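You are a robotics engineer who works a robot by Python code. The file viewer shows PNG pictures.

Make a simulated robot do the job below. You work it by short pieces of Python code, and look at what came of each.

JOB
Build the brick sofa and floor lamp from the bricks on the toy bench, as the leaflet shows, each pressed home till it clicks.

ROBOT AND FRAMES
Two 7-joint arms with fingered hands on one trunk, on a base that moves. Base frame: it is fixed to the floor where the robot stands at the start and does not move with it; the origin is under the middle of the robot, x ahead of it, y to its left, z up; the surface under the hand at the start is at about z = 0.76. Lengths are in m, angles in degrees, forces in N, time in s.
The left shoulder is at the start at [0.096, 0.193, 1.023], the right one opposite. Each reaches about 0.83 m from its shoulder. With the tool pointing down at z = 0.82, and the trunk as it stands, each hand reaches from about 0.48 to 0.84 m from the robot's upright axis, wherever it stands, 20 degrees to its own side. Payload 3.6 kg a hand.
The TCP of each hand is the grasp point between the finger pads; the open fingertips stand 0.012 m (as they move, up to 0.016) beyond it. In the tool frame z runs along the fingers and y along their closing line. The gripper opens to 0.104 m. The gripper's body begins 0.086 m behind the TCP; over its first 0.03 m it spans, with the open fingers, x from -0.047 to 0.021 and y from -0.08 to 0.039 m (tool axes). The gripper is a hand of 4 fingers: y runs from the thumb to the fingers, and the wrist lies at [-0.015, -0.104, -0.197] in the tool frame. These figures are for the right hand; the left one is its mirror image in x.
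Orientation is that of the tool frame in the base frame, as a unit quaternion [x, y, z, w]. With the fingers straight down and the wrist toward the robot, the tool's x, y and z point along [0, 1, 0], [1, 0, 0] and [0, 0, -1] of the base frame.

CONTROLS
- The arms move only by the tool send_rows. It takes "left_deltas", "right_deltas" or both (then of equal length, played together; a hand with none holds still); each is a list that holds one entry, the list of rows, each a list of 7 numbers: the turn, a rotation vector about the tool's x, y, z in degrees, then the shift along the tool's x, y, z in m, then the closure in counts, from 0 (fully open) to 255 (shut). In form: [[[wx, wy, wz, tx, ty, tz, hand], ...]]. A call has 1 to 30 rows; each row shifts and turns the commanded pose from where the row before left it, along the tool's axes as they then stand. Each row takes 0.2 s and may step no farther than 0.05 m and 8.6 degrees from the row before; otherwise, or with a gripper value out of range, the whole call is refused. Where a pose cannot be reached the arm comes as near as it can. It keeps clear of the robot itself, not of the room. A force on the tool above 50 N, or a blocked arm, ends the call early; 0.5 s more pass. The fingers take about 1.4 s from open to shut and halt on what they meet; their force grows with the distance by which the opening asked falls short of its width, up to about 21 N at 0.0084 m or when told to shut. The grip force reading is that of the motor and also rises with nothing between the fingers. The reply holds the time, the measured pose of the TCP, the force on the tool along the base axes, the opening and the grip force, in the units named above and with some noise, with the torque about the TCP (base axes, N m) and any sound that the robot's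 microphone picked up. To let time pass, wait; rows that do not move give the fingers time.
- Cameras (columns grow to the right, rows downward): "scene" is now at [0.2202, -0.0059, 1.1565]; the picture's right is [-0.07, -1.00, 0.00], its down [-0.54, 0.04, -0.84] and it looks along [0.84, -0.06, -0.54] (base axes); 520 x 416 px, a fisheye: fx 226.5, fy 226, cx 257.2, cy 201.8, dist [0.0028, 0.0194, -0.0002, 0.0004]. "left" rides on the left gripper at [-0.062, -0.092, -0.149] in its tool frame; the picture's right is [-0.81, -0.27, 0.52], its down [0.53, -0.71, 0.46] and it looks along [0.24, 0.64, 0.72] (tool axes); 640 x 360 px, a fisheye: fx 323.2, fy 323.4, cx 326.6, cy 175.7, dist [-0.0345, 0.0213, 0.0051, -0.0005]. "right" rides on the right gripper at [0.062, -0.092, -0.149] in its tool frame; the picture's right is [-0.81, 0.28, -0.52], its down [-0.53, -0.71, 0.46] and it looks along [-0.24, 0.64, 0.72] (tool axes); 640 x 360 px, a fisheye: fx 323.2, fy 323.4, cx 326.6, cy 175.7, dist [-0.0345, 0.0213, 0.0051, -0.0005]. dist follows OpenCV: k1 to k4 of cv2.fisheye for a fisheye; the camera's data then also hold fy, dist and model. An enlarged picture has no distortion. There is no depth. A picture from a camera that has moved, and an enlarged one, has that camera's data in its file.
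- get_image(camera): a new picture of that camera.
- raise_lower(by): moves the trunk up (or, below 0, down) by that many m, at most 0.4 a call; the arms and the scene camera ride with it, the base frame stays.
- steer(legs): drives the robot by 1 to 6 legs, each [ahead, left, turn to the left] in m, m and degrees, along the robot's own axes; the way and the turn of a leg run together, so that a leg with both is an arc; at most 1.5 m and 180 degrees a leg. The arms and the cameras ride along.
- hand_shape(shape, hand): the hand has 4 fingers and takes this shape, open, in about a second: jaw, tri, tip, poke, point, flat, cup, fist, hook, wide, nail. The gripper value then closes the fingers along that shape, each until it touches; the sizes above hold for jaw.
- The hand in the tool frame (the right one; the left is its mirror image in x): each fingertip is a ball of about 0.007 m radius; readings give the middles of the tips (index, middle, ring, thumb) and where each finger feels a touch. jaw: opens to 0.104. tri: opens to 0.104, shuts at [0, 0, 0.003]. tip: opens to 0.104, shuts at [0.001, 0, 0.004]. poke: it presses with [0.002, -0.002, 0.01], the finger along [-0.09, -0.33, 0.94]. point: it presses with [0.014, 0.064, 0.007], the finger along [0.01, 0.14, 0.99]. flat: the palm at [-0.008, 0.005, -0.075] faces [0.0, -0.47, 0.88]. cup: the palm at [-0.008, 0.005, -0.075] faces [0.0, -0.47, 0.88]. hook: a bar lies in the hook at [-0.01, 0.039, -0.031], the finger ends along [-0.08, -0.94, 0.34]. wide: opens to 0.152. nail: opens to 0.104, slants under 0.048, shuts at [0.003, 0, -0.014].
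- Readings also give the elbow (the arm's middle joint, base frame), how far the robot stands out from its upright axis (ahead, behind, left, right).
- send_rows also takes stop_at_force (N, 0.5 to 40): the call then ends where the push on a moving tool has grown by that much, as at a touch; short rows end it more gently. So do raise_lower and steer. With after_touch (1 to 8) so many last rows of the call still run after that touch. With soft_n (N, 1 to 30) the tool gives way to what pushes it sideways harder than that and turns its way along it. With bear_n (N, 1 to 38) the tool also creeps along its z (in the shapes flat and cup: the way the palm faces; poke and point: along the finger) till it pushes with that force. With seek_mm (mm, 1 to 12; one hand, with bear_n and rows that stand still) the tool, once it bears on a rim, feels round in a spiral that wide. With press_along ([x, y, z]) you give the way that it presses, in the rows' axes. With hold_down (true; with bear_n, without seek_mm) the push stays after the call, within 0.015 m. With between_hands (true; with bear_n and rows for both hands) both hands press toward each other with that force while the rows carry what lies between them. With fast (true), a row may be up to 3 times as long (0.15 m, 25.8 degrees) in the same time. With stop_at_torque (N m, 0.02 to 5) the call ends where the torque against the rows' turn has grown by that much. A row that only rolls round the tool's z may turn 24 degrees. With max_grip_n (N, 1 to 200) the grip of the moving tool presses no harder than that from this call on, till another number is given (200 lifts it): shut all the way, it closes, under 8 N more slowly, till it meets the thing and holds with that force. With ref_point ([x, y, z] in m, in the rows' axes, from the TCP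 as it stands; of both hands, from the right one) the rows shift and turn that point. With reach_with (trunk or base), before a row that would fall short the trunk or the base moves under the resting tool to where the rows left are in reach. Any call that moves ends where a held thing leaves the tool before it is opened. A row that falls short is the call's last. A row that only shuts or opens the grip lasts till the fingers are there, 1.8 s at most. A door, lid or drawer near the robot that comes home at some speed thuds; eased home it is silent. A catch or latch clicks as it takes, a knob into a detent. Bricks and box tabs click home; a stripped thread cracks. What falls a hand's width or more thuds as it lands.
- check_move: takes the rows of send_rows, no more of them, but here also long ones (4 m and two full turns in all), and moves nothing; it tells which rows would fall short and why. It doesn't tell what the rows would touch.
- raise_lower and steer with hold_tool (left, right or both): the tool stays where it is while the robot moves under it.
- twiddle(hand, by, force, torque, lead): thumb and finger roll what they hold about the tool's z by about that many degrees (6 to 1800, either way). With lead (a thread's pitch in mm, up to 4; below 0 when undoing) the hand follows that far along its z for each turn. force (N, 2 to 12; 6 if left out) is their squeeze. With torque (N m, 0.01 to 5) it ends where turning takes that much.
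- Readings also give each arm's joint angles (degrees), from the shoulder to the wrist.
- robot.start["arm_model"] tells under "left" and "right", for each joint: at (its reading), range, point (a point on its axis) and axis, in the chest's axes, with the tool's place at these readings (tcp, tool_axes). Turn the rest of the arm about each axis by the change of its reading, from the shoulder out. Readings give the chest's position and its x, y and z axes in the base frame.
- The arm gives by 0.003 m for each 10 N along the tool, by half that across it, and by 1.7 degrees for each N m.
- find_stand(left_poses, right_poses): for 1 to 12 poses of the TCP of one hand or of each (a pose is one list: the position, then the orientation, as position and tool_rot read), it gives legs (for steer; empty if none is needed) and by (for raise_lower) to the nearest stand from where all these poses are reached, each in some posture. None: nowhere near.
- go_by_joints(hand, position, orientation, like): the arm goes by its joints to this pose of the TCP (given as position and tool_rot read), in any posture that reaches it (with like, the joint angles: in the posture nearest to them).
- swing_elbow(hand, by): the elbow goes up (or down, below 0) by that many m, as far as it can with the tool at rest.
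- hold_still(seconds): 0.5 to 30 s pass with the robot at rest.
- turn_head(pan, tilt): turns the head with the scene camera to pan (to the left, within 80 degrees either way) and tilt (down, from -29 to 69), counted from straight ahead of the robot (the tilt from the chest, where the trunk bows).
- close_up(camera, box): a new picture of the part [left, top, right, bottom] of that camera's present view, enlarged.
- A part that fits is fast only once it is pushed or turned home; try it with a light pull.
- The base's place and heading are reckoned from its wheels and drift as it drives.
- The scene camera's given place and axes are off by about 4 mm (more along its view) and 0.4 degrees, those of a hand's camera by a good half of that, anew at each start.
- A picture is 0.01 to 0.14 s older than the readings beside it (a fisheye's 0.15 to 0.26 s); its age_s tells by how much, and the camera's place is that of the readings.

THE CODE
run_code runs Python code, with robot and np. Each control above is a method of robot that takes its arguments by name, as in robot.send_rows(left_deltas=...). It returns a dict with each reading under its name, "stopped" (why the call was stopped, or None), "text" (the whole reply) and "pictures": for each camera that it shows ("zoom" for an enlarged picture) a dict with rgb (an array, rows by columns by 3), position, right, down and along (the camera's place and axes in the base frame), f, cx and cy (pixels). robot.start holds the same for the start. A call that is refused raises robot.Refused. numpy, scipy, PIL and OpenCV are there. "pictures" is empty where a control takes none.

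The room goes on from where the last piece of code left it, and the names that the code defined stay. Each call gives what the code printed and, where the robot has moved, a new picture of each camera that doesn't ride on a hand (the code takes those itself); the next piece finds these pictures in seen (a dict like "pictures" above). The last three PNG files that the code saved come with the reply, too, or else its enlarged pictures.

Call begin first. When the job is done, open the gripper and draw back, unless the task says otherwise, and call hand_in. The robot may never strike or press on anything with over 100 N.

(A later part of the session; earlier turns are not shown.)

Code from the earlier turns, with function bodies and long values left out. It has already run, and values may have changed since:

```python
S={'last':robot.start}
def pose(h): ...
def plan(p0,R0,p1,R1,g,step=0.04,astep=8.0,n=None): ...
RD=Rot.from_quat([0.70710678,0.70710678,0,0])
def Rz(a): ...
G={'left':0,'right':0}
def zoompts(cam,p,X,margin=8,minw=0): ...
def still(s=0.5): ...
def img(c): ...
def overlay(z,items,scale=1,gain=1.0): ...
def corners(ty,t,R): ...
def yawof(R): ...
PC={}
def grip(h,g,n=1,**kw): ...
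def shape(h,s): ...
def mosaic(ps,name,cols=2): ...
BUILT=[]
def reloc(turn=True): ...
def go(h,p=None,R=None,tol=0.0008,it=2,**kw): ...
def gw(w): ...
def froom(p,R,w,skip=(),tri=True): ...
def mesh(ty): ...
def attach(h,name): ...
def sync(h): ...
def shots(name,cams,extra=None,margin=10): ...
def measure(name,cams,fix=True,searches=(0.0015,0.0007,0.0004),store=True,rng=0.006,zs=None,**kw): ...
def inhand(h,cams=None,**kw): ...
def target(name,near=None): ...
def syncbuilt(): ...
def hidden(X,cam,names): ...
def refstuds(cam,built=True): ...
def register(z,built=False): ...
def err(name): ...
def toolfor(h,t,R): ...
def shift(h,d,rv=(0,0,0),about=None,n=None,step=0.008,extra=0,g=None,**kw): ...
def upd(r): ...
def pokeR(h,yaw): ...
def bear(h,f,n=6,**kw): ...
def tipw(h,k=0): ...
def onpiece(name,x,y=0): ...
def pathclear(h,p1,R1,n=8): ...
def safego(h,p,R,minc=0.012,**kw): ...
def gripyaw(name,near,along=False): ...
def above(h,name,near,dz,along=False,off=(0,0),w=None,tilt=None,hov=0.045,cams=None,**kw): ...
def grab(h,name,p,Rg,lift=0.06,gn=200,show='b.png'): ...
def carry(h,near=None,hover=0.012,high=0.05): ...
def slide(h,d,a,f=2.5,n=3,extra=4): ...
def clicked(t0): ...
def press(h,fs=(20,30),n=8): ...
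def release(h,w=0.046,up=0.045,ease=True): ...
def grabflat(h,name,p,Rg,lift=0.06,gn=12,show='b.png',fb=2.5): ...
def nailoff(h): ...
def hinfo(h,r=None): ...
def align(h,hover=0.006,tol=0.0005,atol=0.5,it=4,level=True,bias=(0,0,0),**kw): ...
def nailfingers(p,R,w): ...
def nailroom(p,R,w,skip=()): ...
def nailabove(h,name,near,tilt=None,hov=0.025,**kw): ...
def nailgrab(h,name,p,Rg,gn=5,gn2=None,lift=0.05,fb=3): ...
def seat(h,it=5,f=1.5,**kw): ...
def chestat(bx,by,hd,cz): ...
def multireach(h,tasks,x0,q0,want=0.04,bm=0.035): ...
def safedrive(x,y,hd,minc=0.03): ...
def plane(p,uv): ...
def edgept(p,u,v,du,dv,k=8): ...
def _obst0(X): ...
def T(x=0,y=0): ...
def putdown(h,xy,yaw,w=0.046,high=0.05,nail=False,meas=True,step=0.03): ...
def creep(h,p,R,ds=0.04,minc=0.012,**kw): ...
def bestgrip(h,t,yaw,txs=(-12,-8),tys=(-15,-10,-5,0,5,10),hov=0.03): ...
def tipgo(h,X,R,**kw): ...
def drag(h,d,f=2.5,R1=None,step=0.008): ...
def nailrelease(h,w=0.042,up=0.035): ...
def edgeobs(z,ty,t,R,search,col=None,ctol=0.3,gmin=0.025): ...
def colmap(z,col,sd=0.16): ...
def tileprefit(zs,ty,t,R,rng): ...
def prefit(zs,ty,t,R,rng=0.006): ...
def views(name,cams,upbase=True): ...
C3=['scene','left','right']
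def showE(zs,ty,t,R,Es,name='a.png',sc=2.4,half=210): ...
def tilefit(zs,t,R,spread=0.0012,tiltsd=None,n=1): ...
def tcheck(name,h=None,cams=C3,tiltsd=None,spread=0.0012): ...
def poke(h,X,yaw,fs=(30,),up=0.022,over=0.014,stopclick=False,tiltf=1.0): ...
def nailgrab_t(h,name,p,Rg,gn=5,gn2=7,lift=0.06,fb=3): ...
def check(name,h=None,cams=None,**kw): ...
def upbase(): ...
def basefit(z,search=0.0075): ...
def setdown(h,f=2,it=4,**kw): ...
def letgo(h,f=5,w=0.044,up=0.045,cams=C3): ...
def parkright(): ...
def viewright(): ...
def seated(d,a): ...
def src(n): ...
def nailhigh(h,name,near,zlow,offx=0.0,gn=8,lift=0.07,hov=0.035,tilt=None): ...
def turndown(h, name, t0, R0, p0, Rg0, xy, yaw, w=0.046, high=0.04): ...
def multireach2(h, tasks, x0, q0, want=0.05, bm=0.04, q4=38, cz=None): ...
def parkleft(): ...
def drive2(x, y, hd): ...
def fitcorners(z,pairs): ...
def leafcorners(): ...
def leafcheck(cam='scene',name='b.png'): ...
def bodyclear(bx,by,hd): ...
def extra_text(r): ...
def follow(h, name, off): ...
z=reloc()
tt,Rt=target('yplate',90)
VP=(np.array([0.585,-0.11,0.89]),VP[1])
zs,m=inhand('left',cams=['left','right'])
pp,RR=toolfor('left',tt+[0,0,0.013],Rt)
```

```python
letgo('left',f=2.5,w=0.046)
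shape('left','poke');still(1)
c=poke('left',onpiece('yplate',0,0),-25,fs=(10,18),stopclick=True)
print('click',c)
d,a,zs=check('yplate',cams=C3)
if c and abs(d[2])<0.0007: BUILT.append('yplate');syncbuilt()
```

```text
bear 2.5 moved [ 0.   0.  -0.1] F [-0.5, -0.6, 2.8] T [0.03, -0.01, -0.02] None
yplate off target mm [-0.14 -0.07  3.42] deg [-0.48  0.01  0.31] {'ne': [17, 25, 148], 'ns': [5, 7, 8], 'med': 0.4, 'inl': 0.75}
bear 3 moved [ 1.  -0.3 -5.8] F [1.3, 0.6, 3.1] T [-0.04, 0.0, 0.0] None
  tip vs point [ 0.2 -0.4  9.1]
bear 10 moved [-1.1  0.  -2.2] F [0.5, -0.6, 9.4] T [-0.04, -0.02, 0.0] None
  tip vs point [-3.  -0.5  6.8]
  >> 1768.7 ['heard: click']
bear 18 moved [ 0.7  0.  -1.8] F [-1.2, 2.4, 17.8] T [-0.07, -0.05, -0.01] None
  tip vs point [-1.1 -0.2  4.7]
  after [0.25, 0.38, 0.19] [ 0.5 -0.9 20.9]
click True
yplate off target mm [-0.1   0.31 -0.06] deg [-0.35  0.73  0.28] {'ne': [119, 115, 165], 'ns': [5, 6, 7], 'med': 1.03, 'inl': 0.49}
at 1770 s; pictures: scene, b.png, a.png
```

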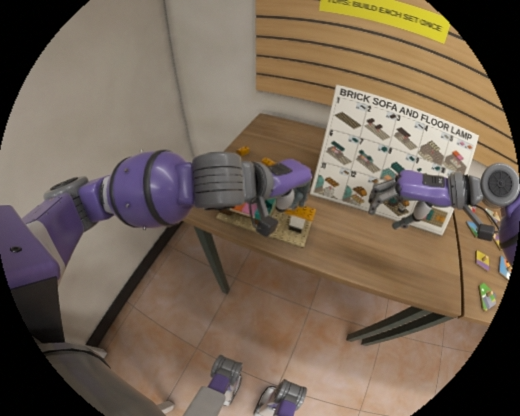

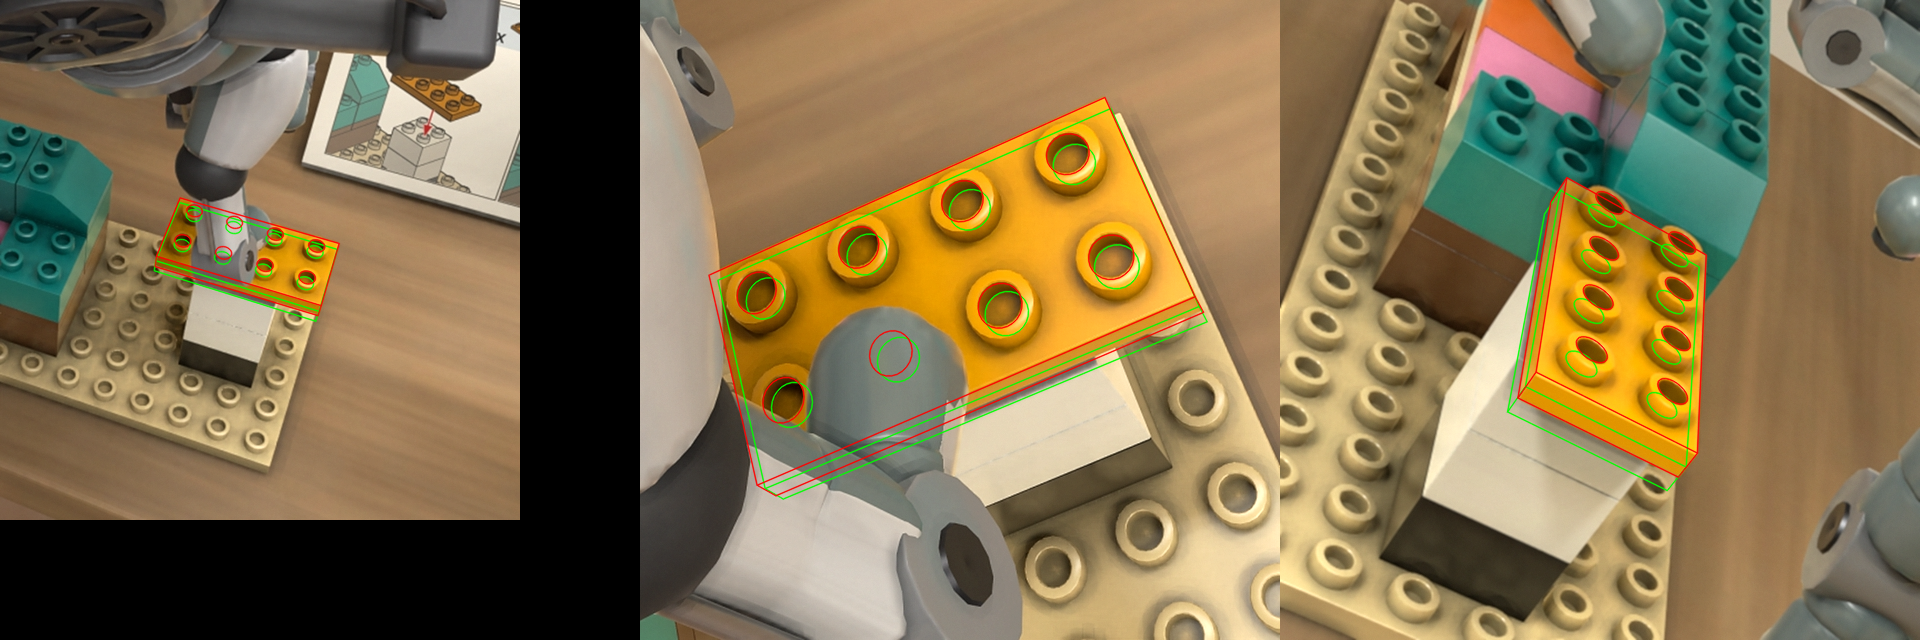

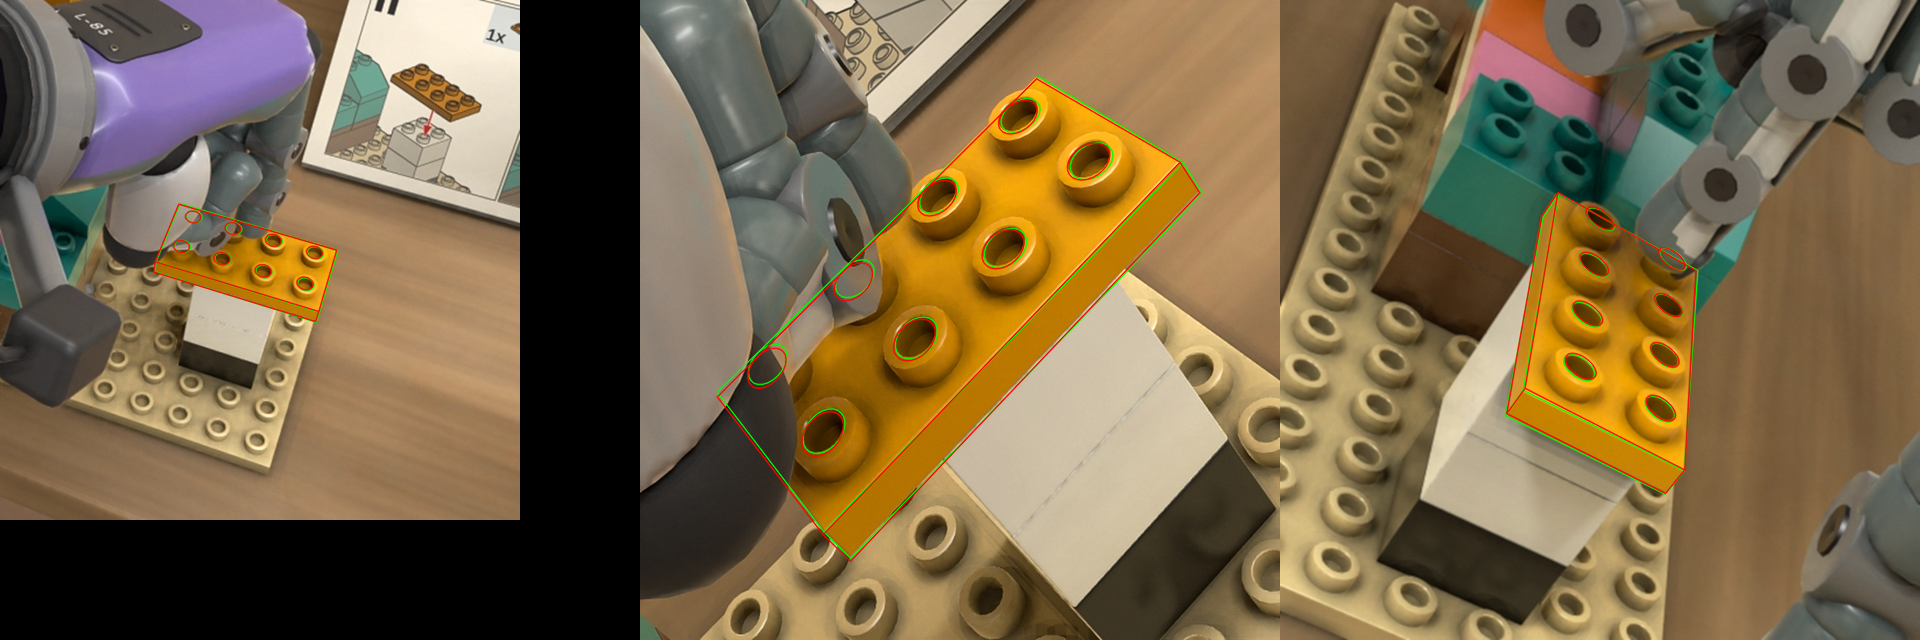

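```python
p,R=pose('left');go('left',p+[0,0,0.04],R,step=0.02,it=0)
safego('left',[0.68,0.27,0.90],Rz(-27)*RD,it=0)
shape('left','nail');grip('left',gw(0.044),max_grip_n=200);still()
for n in ('yslA','yslB'):
    zs,m=measure(n,['left']);t=m[1]
    for yw in ((-27,) if n=='yslA' else (67,-113)):
        Rg=Rz(gripyaw(n,yw))*RD;P_=t+[0,0,-0.004]
        print(n,yw,pathclear('left',P_,Rg),robot.check_move(left_deltas=[plan(*pose('left'),P_,Rg,G['left'])[:30]])['text'][:150].split('\n')[0])
```

```text
yslA [0.793  0.3115 0.7606] d [0.95 1.   0.  ] rpy [ 0.    0.   63.69] {'ne': [107], 'ns': [2], 'med': 0.72, 'inl': 0.63}
yslA -27 (array([0.178, 0.26 , 0.229, 0.002]), np.float64(0.0), array([ 97.,  31., -55.,  33.,  83., -52., -38.])) every row is in reach
yslB [0.7689 0.2097 0.7606] d [-1.05  0.52  0.  ] rpy [  0.     0.   -22.89] {'ne': [94], 'ns': [2], 'med': 0.26, 'inl': 0.91}
yslB 67 (array([0.015, 0.096, 0.26 , 0.002]), np.float64(0.0), array([ 97.,  12., -63.,  45.,  21., -90.,  96.])) every row is in reach
yslB -113 (array([0.083, 0.175, 0.289, 0.004]), np.float64(0.0373), array([ 106.,   13.,  -56.,   11.,   89.,  -86., -120.])) left hand would fall short: row 8, 9, 10, 11 (row 8: the arm is stretched; short by 0.014 m and 6.0 degrees; no clear posture reaches the last pose fr
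at 1777 s; pictures: scene, 4156_zoom.png, 4159_zoom.png
```

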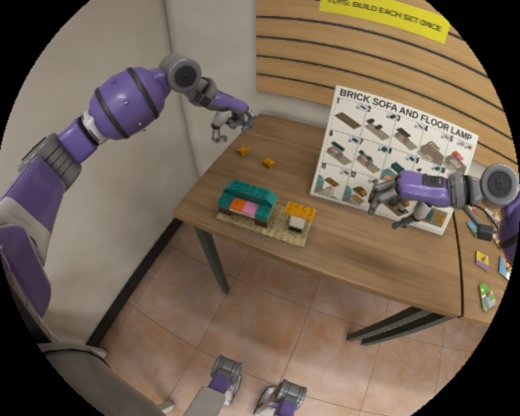

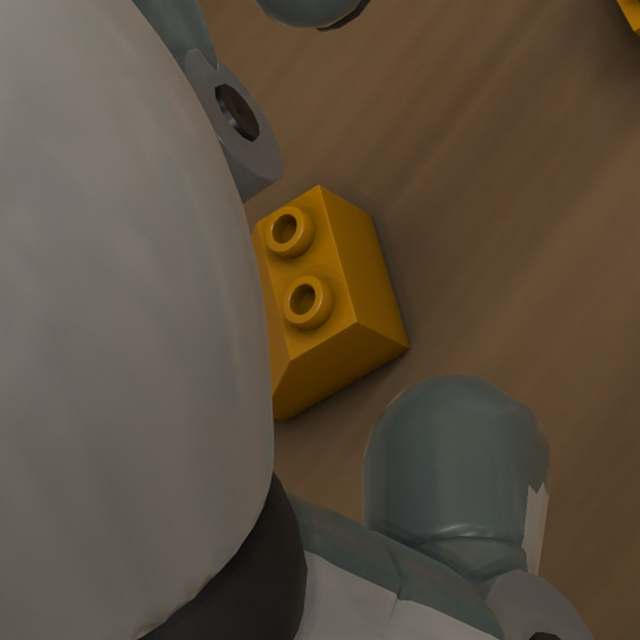

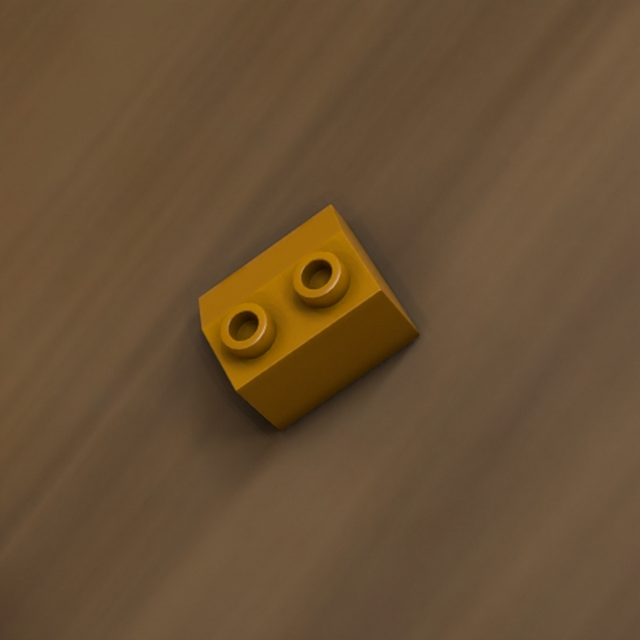

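```python
nailhigh('left','yslA',-27,zlow=0.006,offx=-0.003,lift=0.11)
```

```text
room {'yslA': 5.6, 'yslB': 72.5, 'base': 134.0}
yslA [0.7917 0.3117 0.7606] d [-1.26  0.24  0.  ] rpy [ 0.    0.   62.91] {'ne': [19], 'ns': [2], 'med': 0.19, 'inl': 0.83}
at [ 0.1 -0.1  0.5] [0.03, 0.15, -0.23]
 w 0.0261 gf 8.0 F [-0.29, -0.01, 0.13] tips [[-0.0027, 0.0199, -0.0134], [0.008, -0.0037, -0.0585], [0.025, -0.0052, -0.0645], [-0.0016, -0.0221, -0.0143]] touch [[0.0, 0.0152, -0.0106], None, None, [-0.0009, -0.0172, -0.0118]]
yslA [0.7909 0.3121 0.7606] d [-0.84  0.33  0.  ] rpy [ 0.  0. 63.] {'ne': [101], 'ns': [2], 'med': 0.5, 'inl': 0.53}
 w 0.0261 gf 7.8 F [-0.09, -0.1, -0.27] tips [[-0.0027, 0.0201, -0.0126], [0.0085, -0.0026, -0.058], [0.0248, -0.0041, -0.0657], [-0.0016, -0.0221, -0.0143]] touch [[0.0003, 0.0146, -0.0109], None, None, [0.0006, -0.0168, -0.0113]]
yslA [0.7924 0.3124 0.8676] d [ 1.33 -0.89 -1.72] rpy [ 0.91  0.88 61.8 ] {'ne': [99], 'ns': [2], 'med': 0.34, 'inl': 0.89}
 in hand [ 2.91 -1.5  -0.49] [-0.14  0.22 90.07]
at 1793 s; pictures: scene, b.png
```

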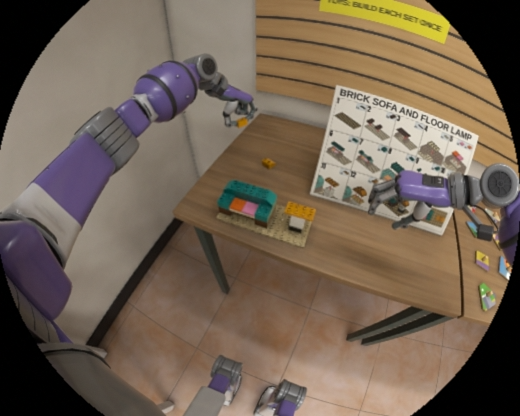

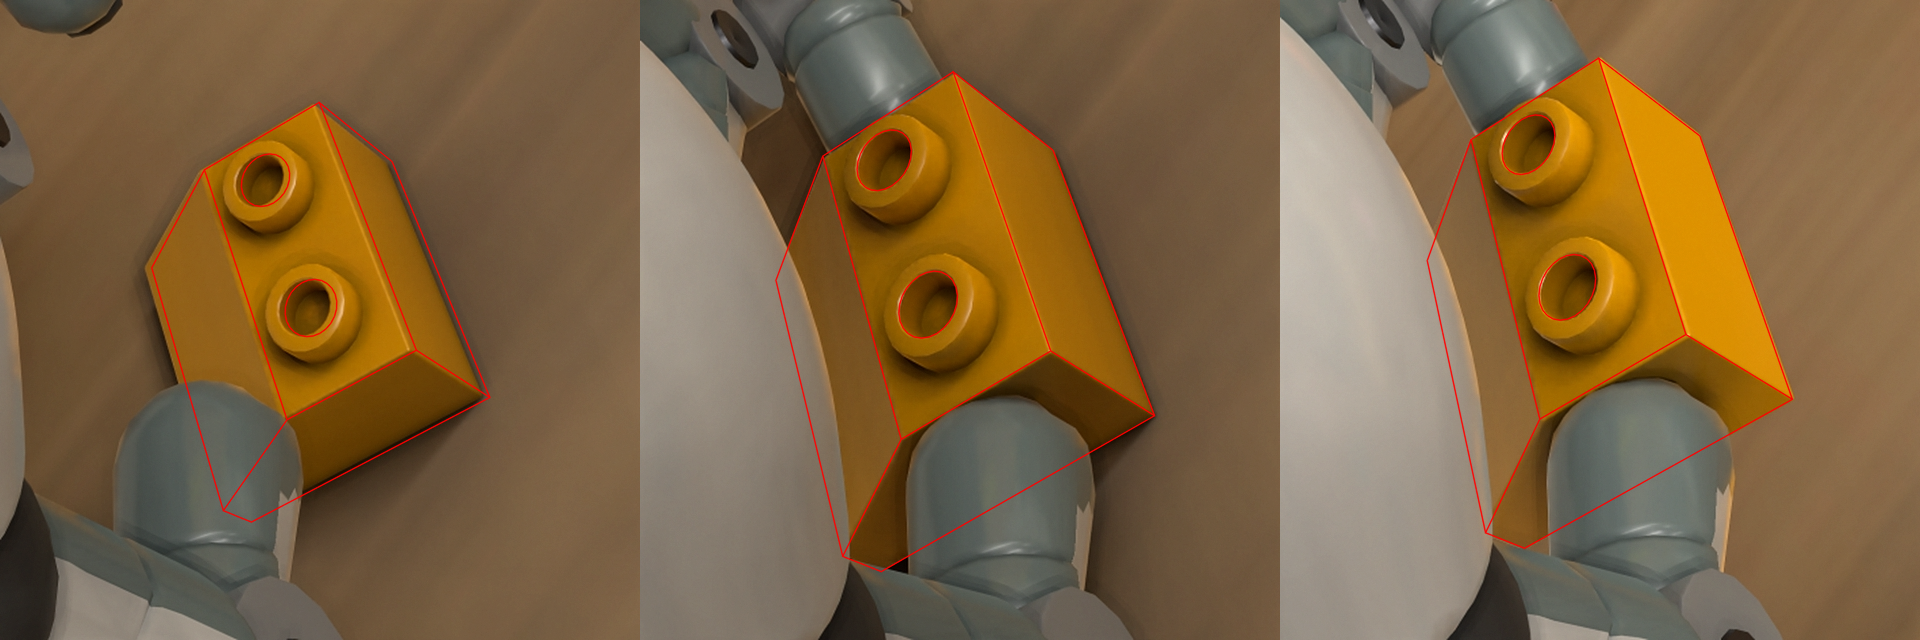

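```python
carry('left',near=90,hover=0.013,high=0.027)
d,a=align('left',hover=0.0075,it=3,cams=C3,tol=0.0006)
```

```text
[94.1, 37.7, -71.2, 123.7, 35.2, -95.0, 75.5] [0.099 0.169 0.438 0.09 ]
yslA off target mm [-1.7   0.75 13.7 ] deg [-1.03  0.9  -1.18] {'ne': [46, 103, 72], 'ns': [0, 2, 2], 'med': 0.6, 'inl': 0.63}
yslA off target mm [-0.64 -0.02  7.75] deg [ 0.65  0.77 -2.9 ] {'ne': [80, 92, 89], 'ns': [0, 2, 2], 'med': 0.73, 'inl': 0.57}
yslA off target mm [ 0.19 -0.02  6.43] deg [0.03 0.02 0.46] {'ne': [70, 96, 82], 'ns': [0, 2, 2], 'med': 0.77, 'inl': 0.58}
at 1799 s; pictures: scene, a.png
```

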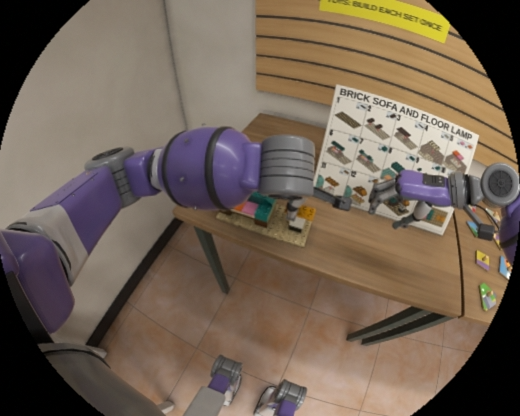

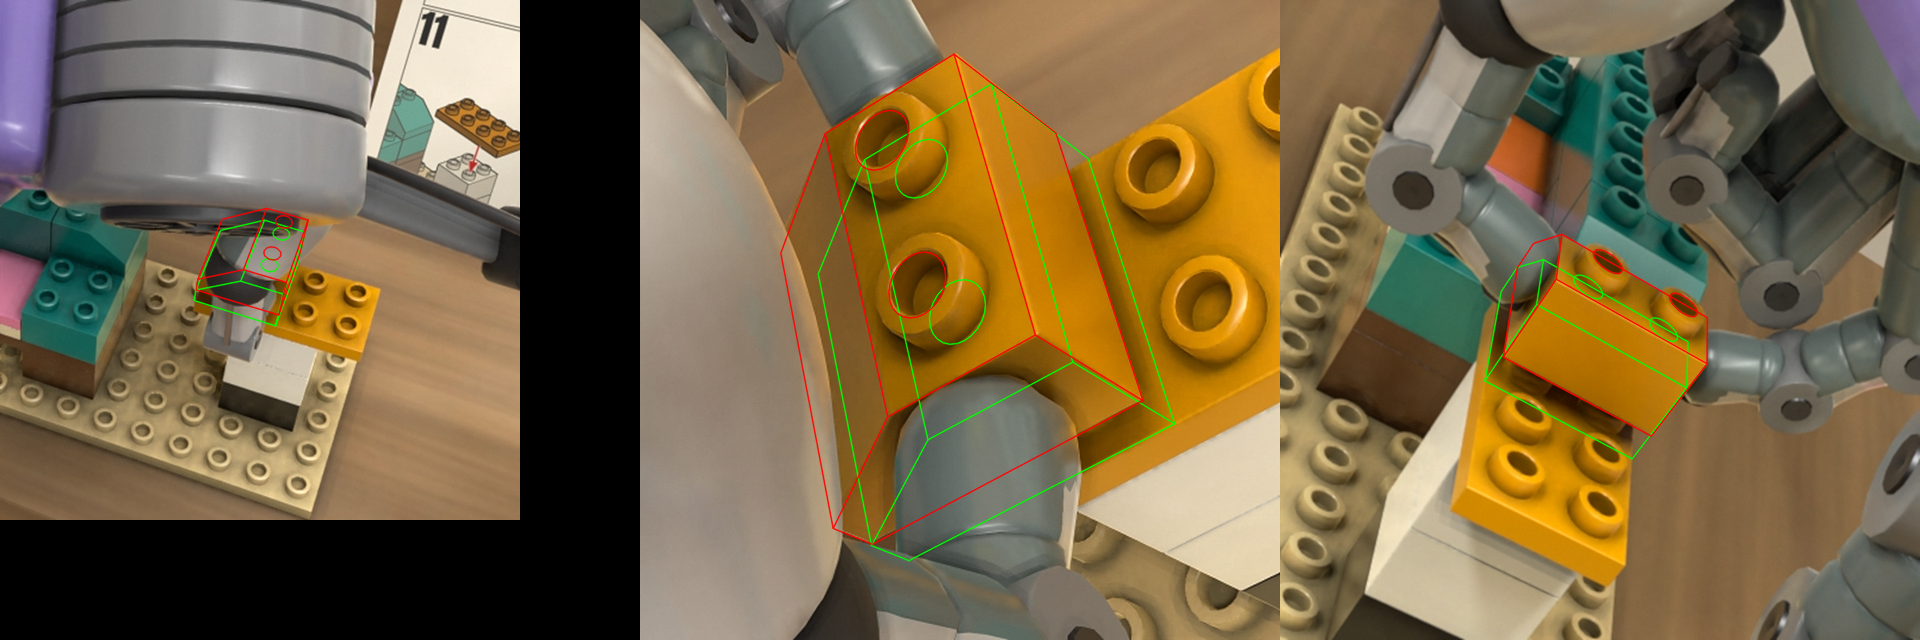

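```python
ok=setdown('left',f=1.5,cams=C3)
```

```text
bear 1.5 moved [-0.1 -0.6 -3.5] F [0.4, 0.5, 0.6] T [0.04, -0.01, 0.02] None
yslA off target mm [-0.01  0.33  2.99] deg [-0.06  0.23  0.23] {'ne': [64, 100, 84], 'ns': [0, 2, 2], 'med': 0.64, 'inl': 0.62}
seated True
at 1802 s; pictures: scene, a.png
```

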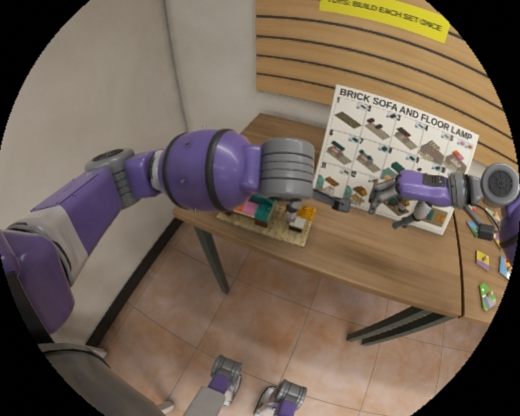

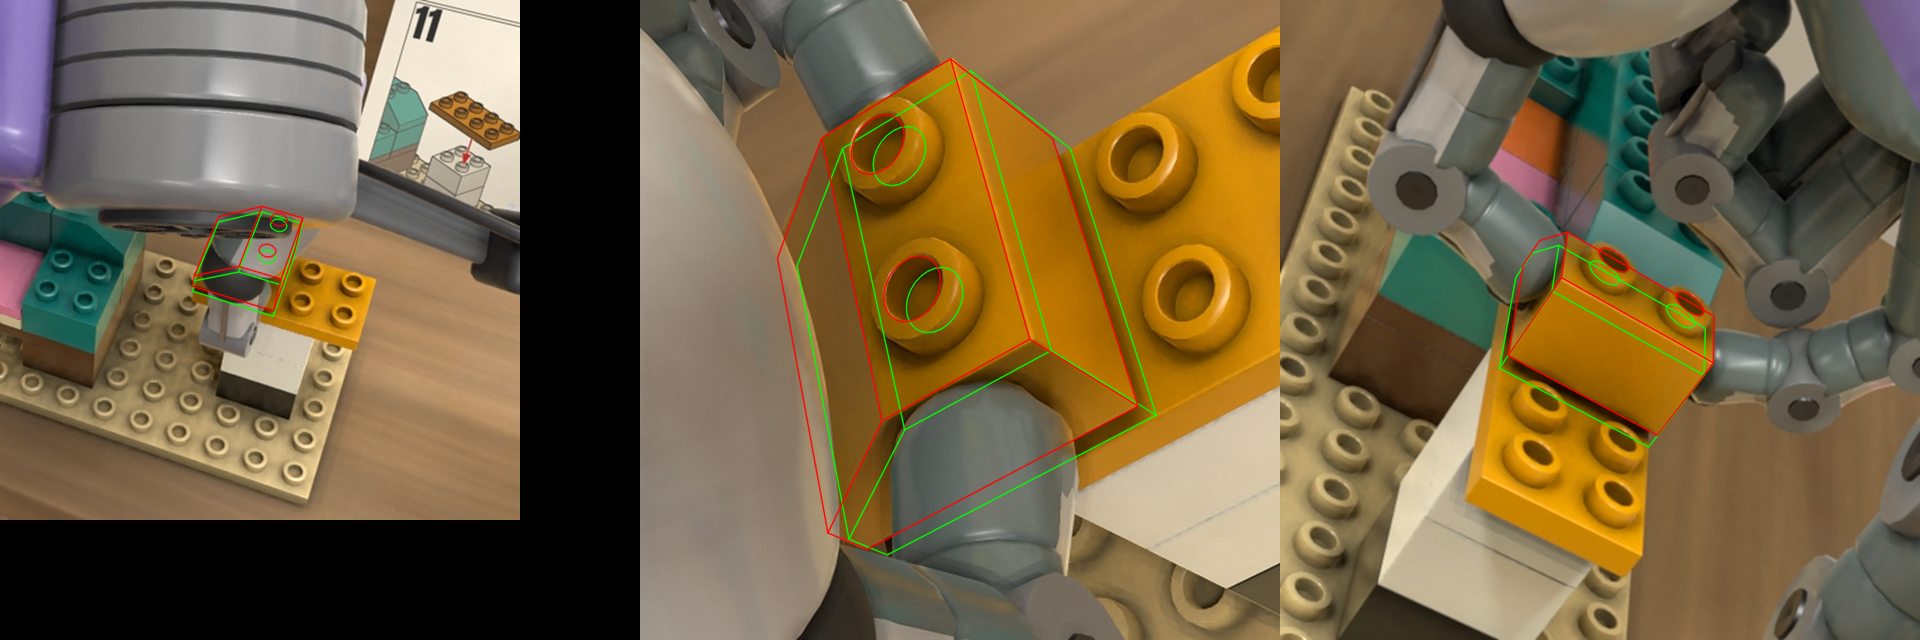

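```python
letgo('left',f=2.5,w=0.044)
shape('left','poke');still(1)
def pokestart(h,X,yaw,up=0.022,over=0.014):
    R=pokeR(h,yaw);p=tipgo(h,np.array(X)+[0,0,0.0075],R);p0=pose(h)[0]
    safego(h,[p[0],p[1],max(p0[2],p[2]+up)],R,step=0.03,it=0)
    go(h,p+[0,0,over],R,step=0.012,it=1,tol=0.0012)
    p=tipgo(h,np.array(X)+[0,0,0.0075],R);go(h,p+[0,0,0.007],R,step=0.012,it=0)
    bear(h,2.5,n=12);print('  tip vs point',((tipw(h)-X)*1000).round(1))
def lampview(name='a.png',cams=('right','scene')):
    X=np.vstack([corners(*PC['black']),corners(*PC['yplate'])+[0,0,0.03]]);ims=[]
    for c in cams: ims.append(zoompts(c,img(c),X,margin=4)['rgb'])
    return ims
X=onpiece('yslA',-0.003,0);pokestart('left',X,-35)
d,a,zs=check('yslA',cams=C3)
```

```text
bear 2.5 moved [ 0.   0.  -0.3] F [-0.4, 0.0, 1.5] T [0.0, 0.0, -0.04] None
yslA off target mm [-0.42  0.14  3.13] deg [1.2  0.16 0.72] {'ne': [38, 51, 87], 'ns': [1, 2, 2], 'med': 0.4, 'inl': 0.74}
bear 2.5 moved [-0.1 -0.6 -9.3] F [-0.5, 0.4, 0.4] T [0.04, 0.0, 0.01] None
  tip vs point [-2.6  2.6  7.2]
 base moved [ 1.17 -2.09  0.  ] 0.33 (29, 0.055666568274290285)
yslA off target mm [0.06 0.59 3.23] deg [2.61 0.01 0.79] {'ne': [110, 98, 92], 'ns': [2, 2, 2], 'med': 0.44, 'inl': 0.69}
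at 1819 s; pictures: scene, b.png, a.png
```

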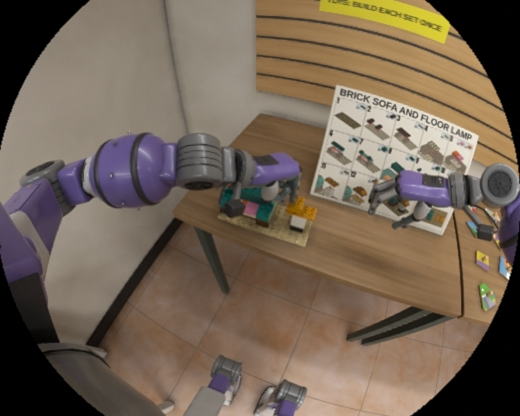

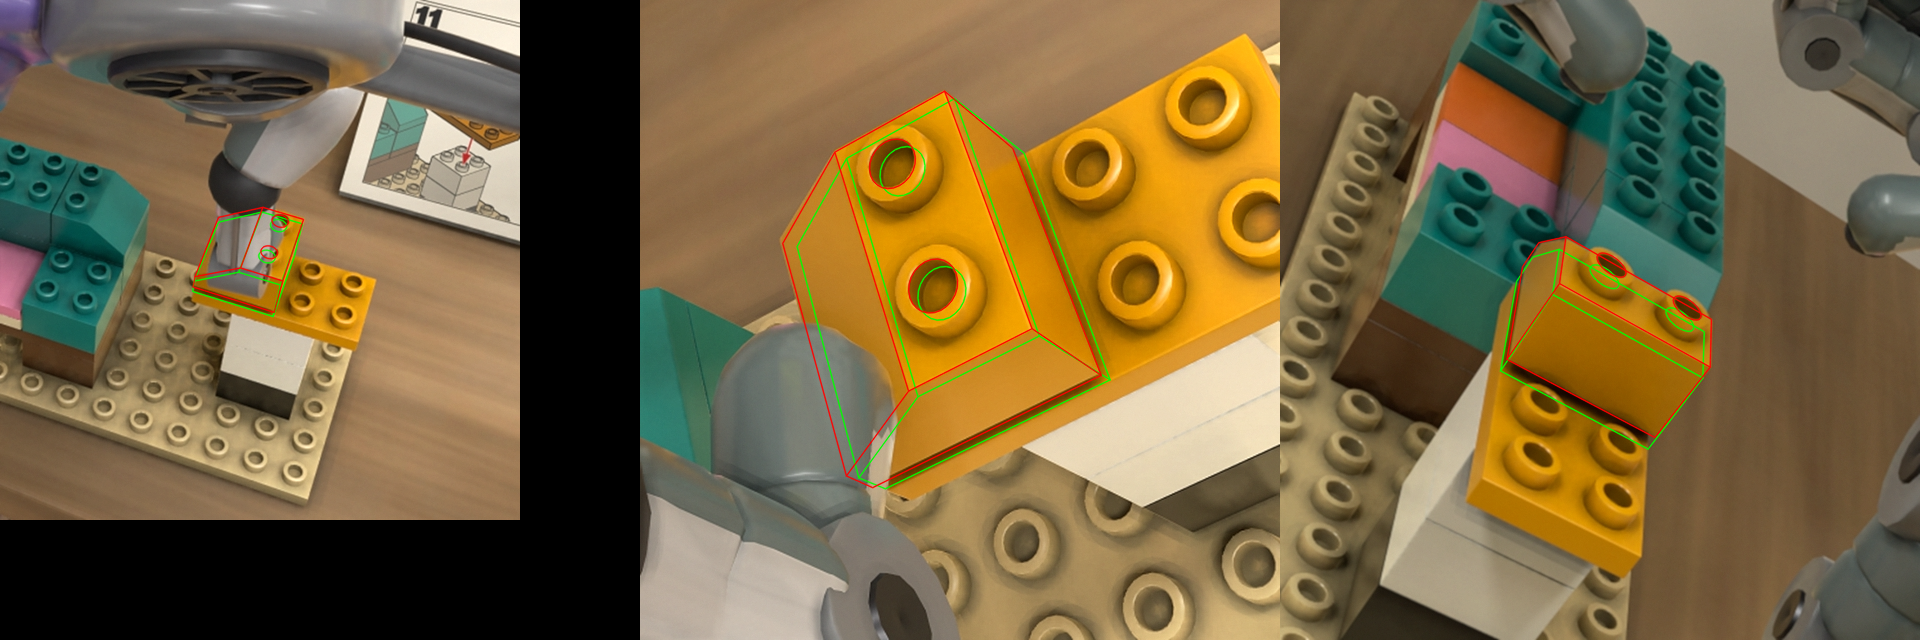

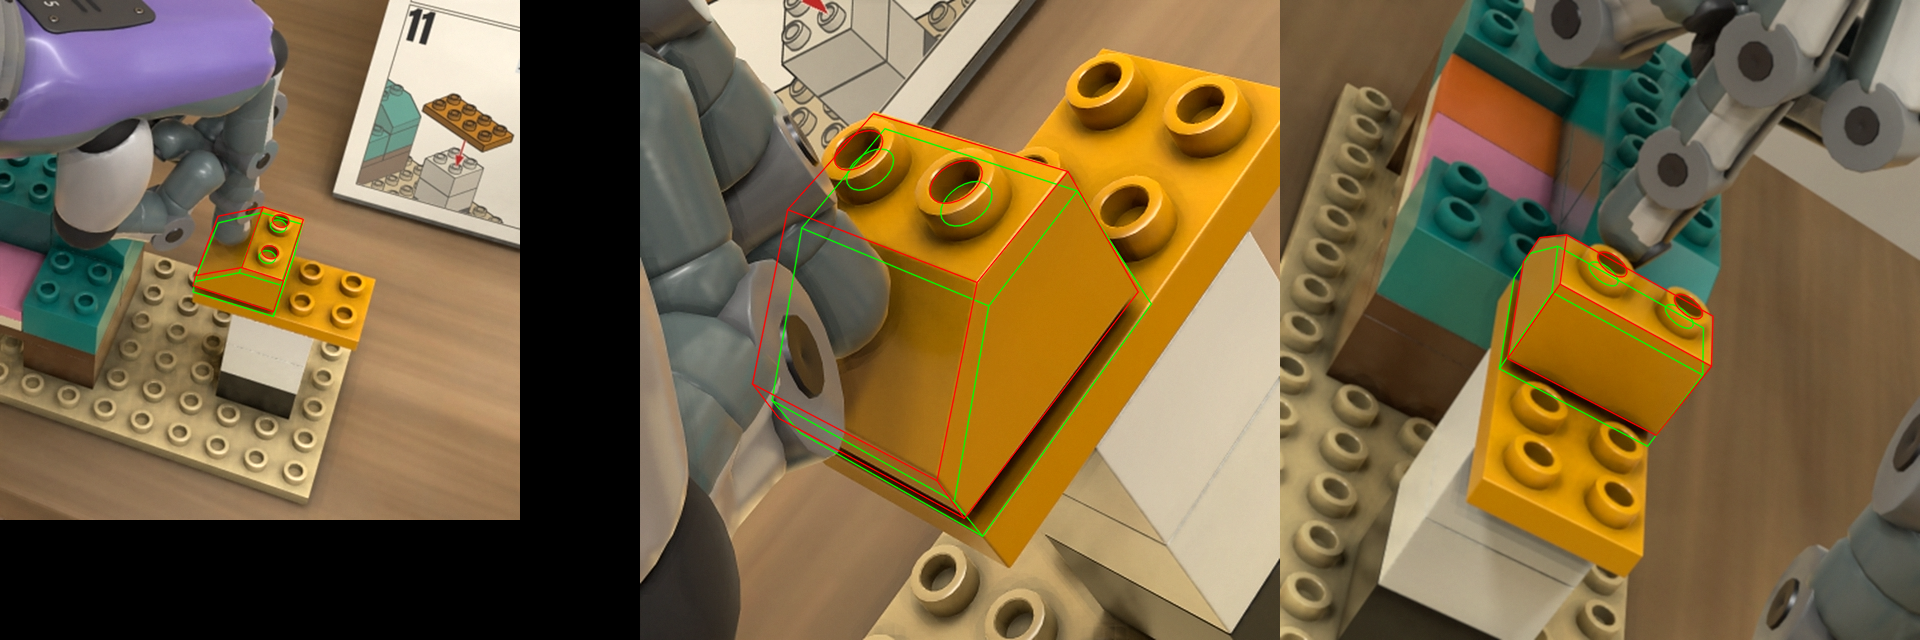

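```python
shift('left',[0,0.001,0.012],step=0.006);shift('left',[0,0,0.035],step=0.015);still()
d,a,zs=check('yslA',cams=C3)
t=PC['yslA'][1];Rg=Rz(yawof(PC['base'][2])+90)*RD
safego('left',[t[0],t[1],t[2]+0.062],Rg,it=0)
shape('left','tri');grip('left',gw(0.05),max_grip_n=200);still()
def regrip_pose(h,name,dz=0.0128,offx=-0.003,cy=0.0028):
    ty,t,R=PC[name];R=Rz(yawof(R));Rg=Rz(gripyaw(name,0))*RD
    return t+R.apply([offx,0,0])+[0,0,dz]+Rg.apply([0,cy,0]),Rg
p,Rg=regrip_pose('left','yslA');print(froom(p,Rg,0.05),pathclear('left',p,Rg))
safego('left',p+[0,0,0.03],Rg,step=0.012,it=1)
d,a,zs=check('yslA',cams=C3)
```

```text
yslA off target mm [0.03 0.59 3.14] deg [2.32 0.14 0.85] {'ne': [89, 120, 86], 'ns': [2, 2, 2], 'med': 0.35, 'inl': 0.78}
{'yslA': 6.2, 'yplate': 11.4, 'white1': 16.0} (array([0.096, 0.165, 0.434, 0.092]), np.float64(0.0), array([ 94.,  37., -71., 123.,  35., -95.,  76.]))
yslA off target mm [-0.31  0.08  3.13] deg [ 1.15 -0.05  0.53] {'ne': [38, 52, 83], 'ns': [2, 2, 2], 'med': 0.4, 'inl': 0.64}
at 1829 s; pictures: scene, a.png
```

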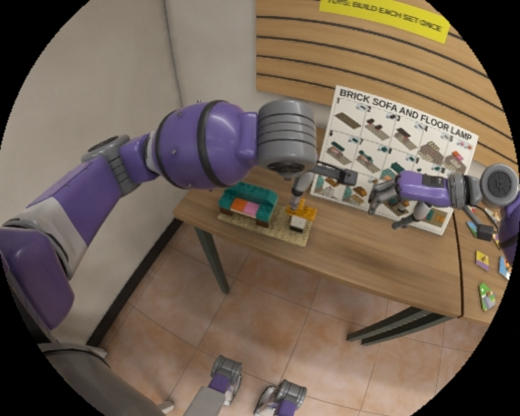

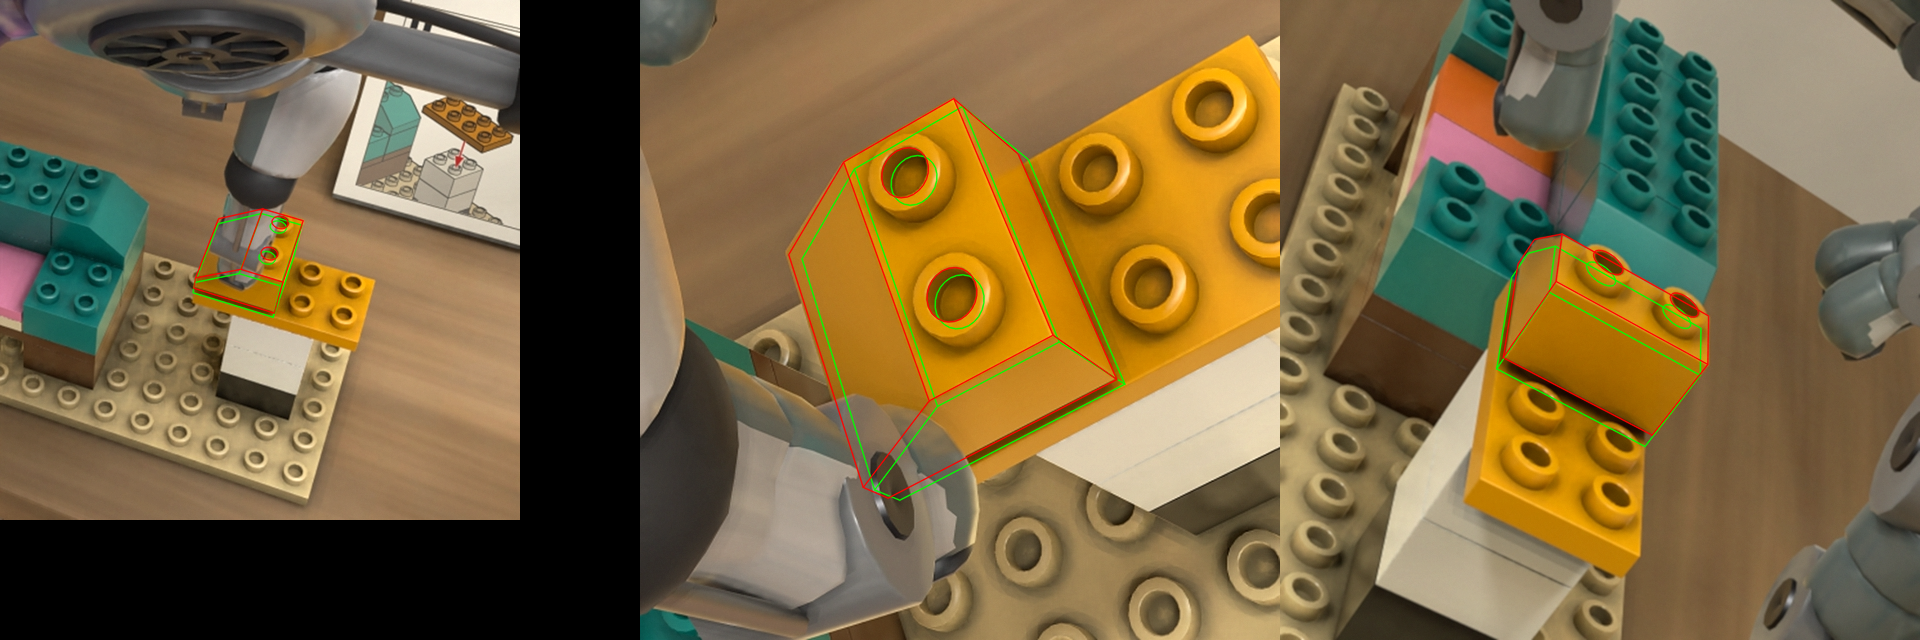

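```python
def regrip(h,name,**kw):
    tt,Rt=target(name);keep=list(PC[name]);PC[name]=['s22',tt+[0,0,0.0032],Rt]
    zs,m=measure(name,[h]);p,Rg=regrip_pose(h,name,**kw)
    go(h,p+[0,0,0.012],Rg,step=0.012,it=0);r=go(h,p,Rg,step=0.006,it=3,tol=0.0008);print('at',((pose(h)[0]-p)*1000).round(1),r[h+'_mean force'])
    if np.linalg.norm(pose(h)[0]-p)>0.002: raise RuntimeError('off')
    grip(h,255,1,max_grip_n=4);still();hinfo(h);attach(h,name)
    return check(name,h,cams=C3)
d,a,zs=regrip('left','yslA')
```

```text
yslA [0.5803 0.078  0.8342] d [ 0.19 -0.13  0.  ] rpy [ 0.    0.   92.22] {'ne': [53], 'ns': [2], 'med': 0.16, 'inl': 0.89}
at [ 0.7  0.1 -0.1] [-0.01, 0.21, -0.15]
 w 0.0234 gf 4.5 F [-0.23, -0.09, 0.84] tips [[-0.01, 0.0173, 0.0048], [0.0095, 0.0172, 0.0039], [0.0245, -0.0068, -0.061], [-0.0002, -0.0261, 0.0034]] touch [[-0.0084, 0.0108, 0.0049], [0.0089, 0.0112, 0.0039], None, [0.0005, -0.0202, 0.003]]
 base moved [-1.08 -0.09  0.  ] -0.47 (30, 0.0504826237282856)
yslA off target mm [0.03 0.38 2.65] deg [0.2  0.03 0.59] {'ne': [35, 68, 79], 'ns': [0, 2, 2], 'med': 0.39, 'inl': 0.72}
at 1833 s; pictures: scene, a.png
```

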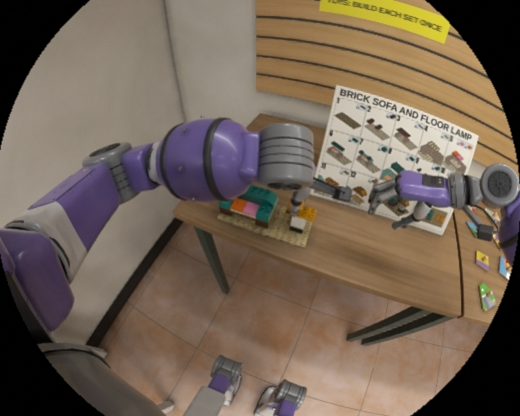

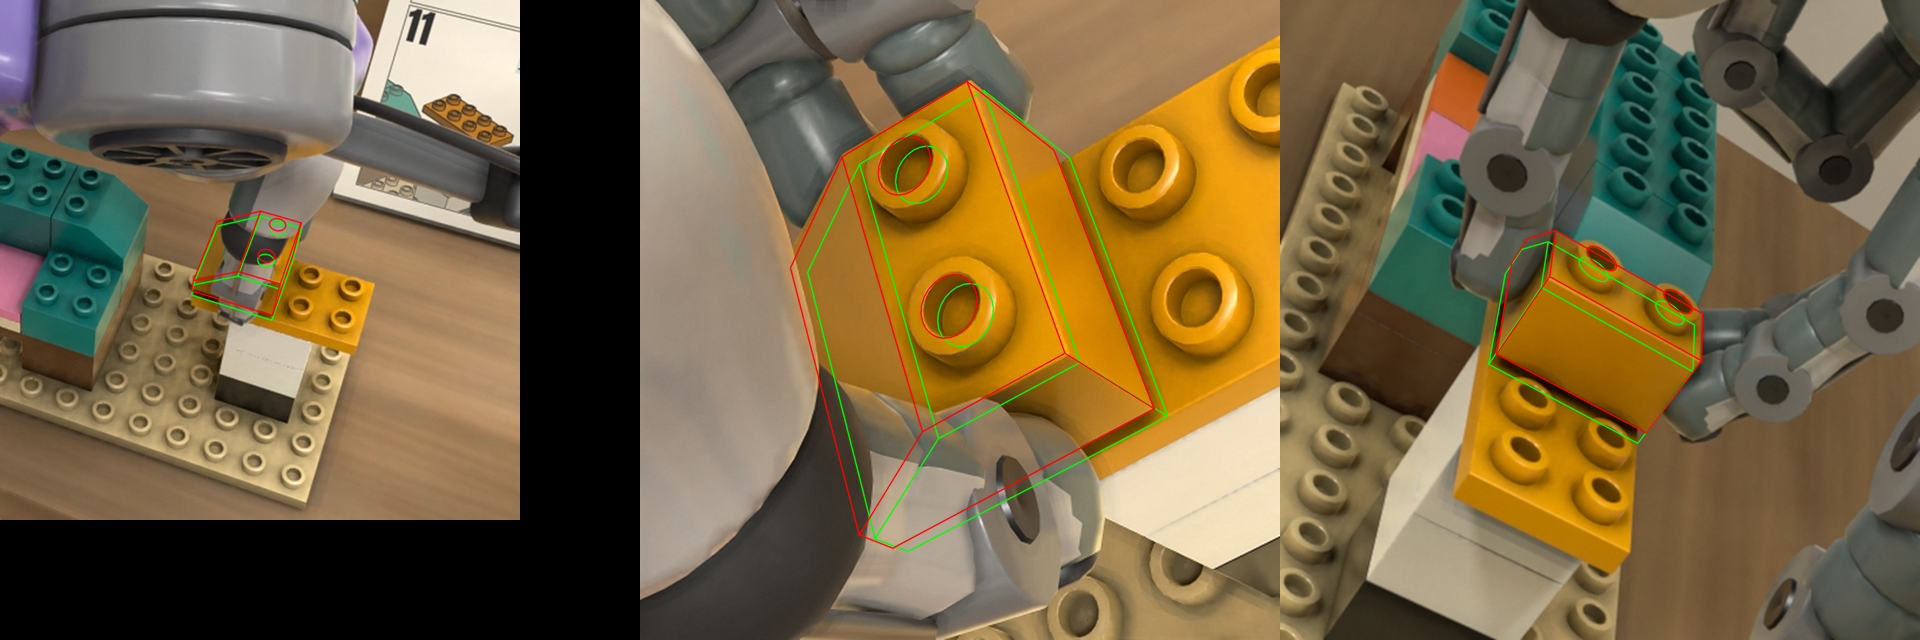

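```python
grip('left',255,2,max_grip_n=10);grip('left',255,2,max_grip_n=200);still();hinfo('left')
d,a,zs=check('yslA','left',cams=C3)
def softpress(h,name,fs=(6,10,13,16)):
    t0=S['last']['clock']
    for f in fs:
        r=bear(h,f,n=7);d,a,zs=check(name,h,cams=C3)
        if clicked(t0) or r['stopped'] or np.linalg.norm(a[:2])>4 or np.linalg.norm(d[:2])>0.0015: break
    return bool(clicked(t0))
if np.linalg.norm(d[:2])<0.0008 and d[2]<0.0037: print(softpress('left','yslA'))
```

```text
w 0.02 gf 20.8 F [-0.04, 0.21, 0.29] tips [[-0.0103, 0.0154, 0.005], [0.0085, 0.0162, 0.0042], [0.0255, -0.0042, -0.0646], [-0.0004, -0.0257, 0.0028]] touch [[-0.0102, 0.0121, 0.0049], [0.0082, 0.0124, 0.0039], None, [0.0001, -0.0203, 0.0028]]
yslA off target mm [0.02 0.31 3.01] deg [1.52 0.8  0.03] {'ne': [29, 81, 73], 'ns': [0, 2, 2], 'med': 0.37, 'inl': 0.66}
bear 6 moved [ 1.2 -0.9 -0.6] F [-0.1, 2.1, 6.1] T [0.02, 0.05, 0.02] None
yslA off target mm [-0.17  0.26  2.72] deg [2.13 0.86 0.89] {'ne': [27, 85, 68], 'ns': [0, 2, 2], 'med': 0.75, 'inl': 0.59}
bear 10 moved [-0.2  0.1 -2. ] F [-1.5, 2.1, 9.8] T [0.05, 0.07, 0.02] None
yslA off target mm [-0.11  0.37  2.34] deg [ 6.37 -0.22  0.18] {'ne': [23, 58, 94], 'ns': [0, 2, 2], 'med': 0.59, 'inl': 0.65}
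False
at 1838 s; pictures: scene, a.png
```

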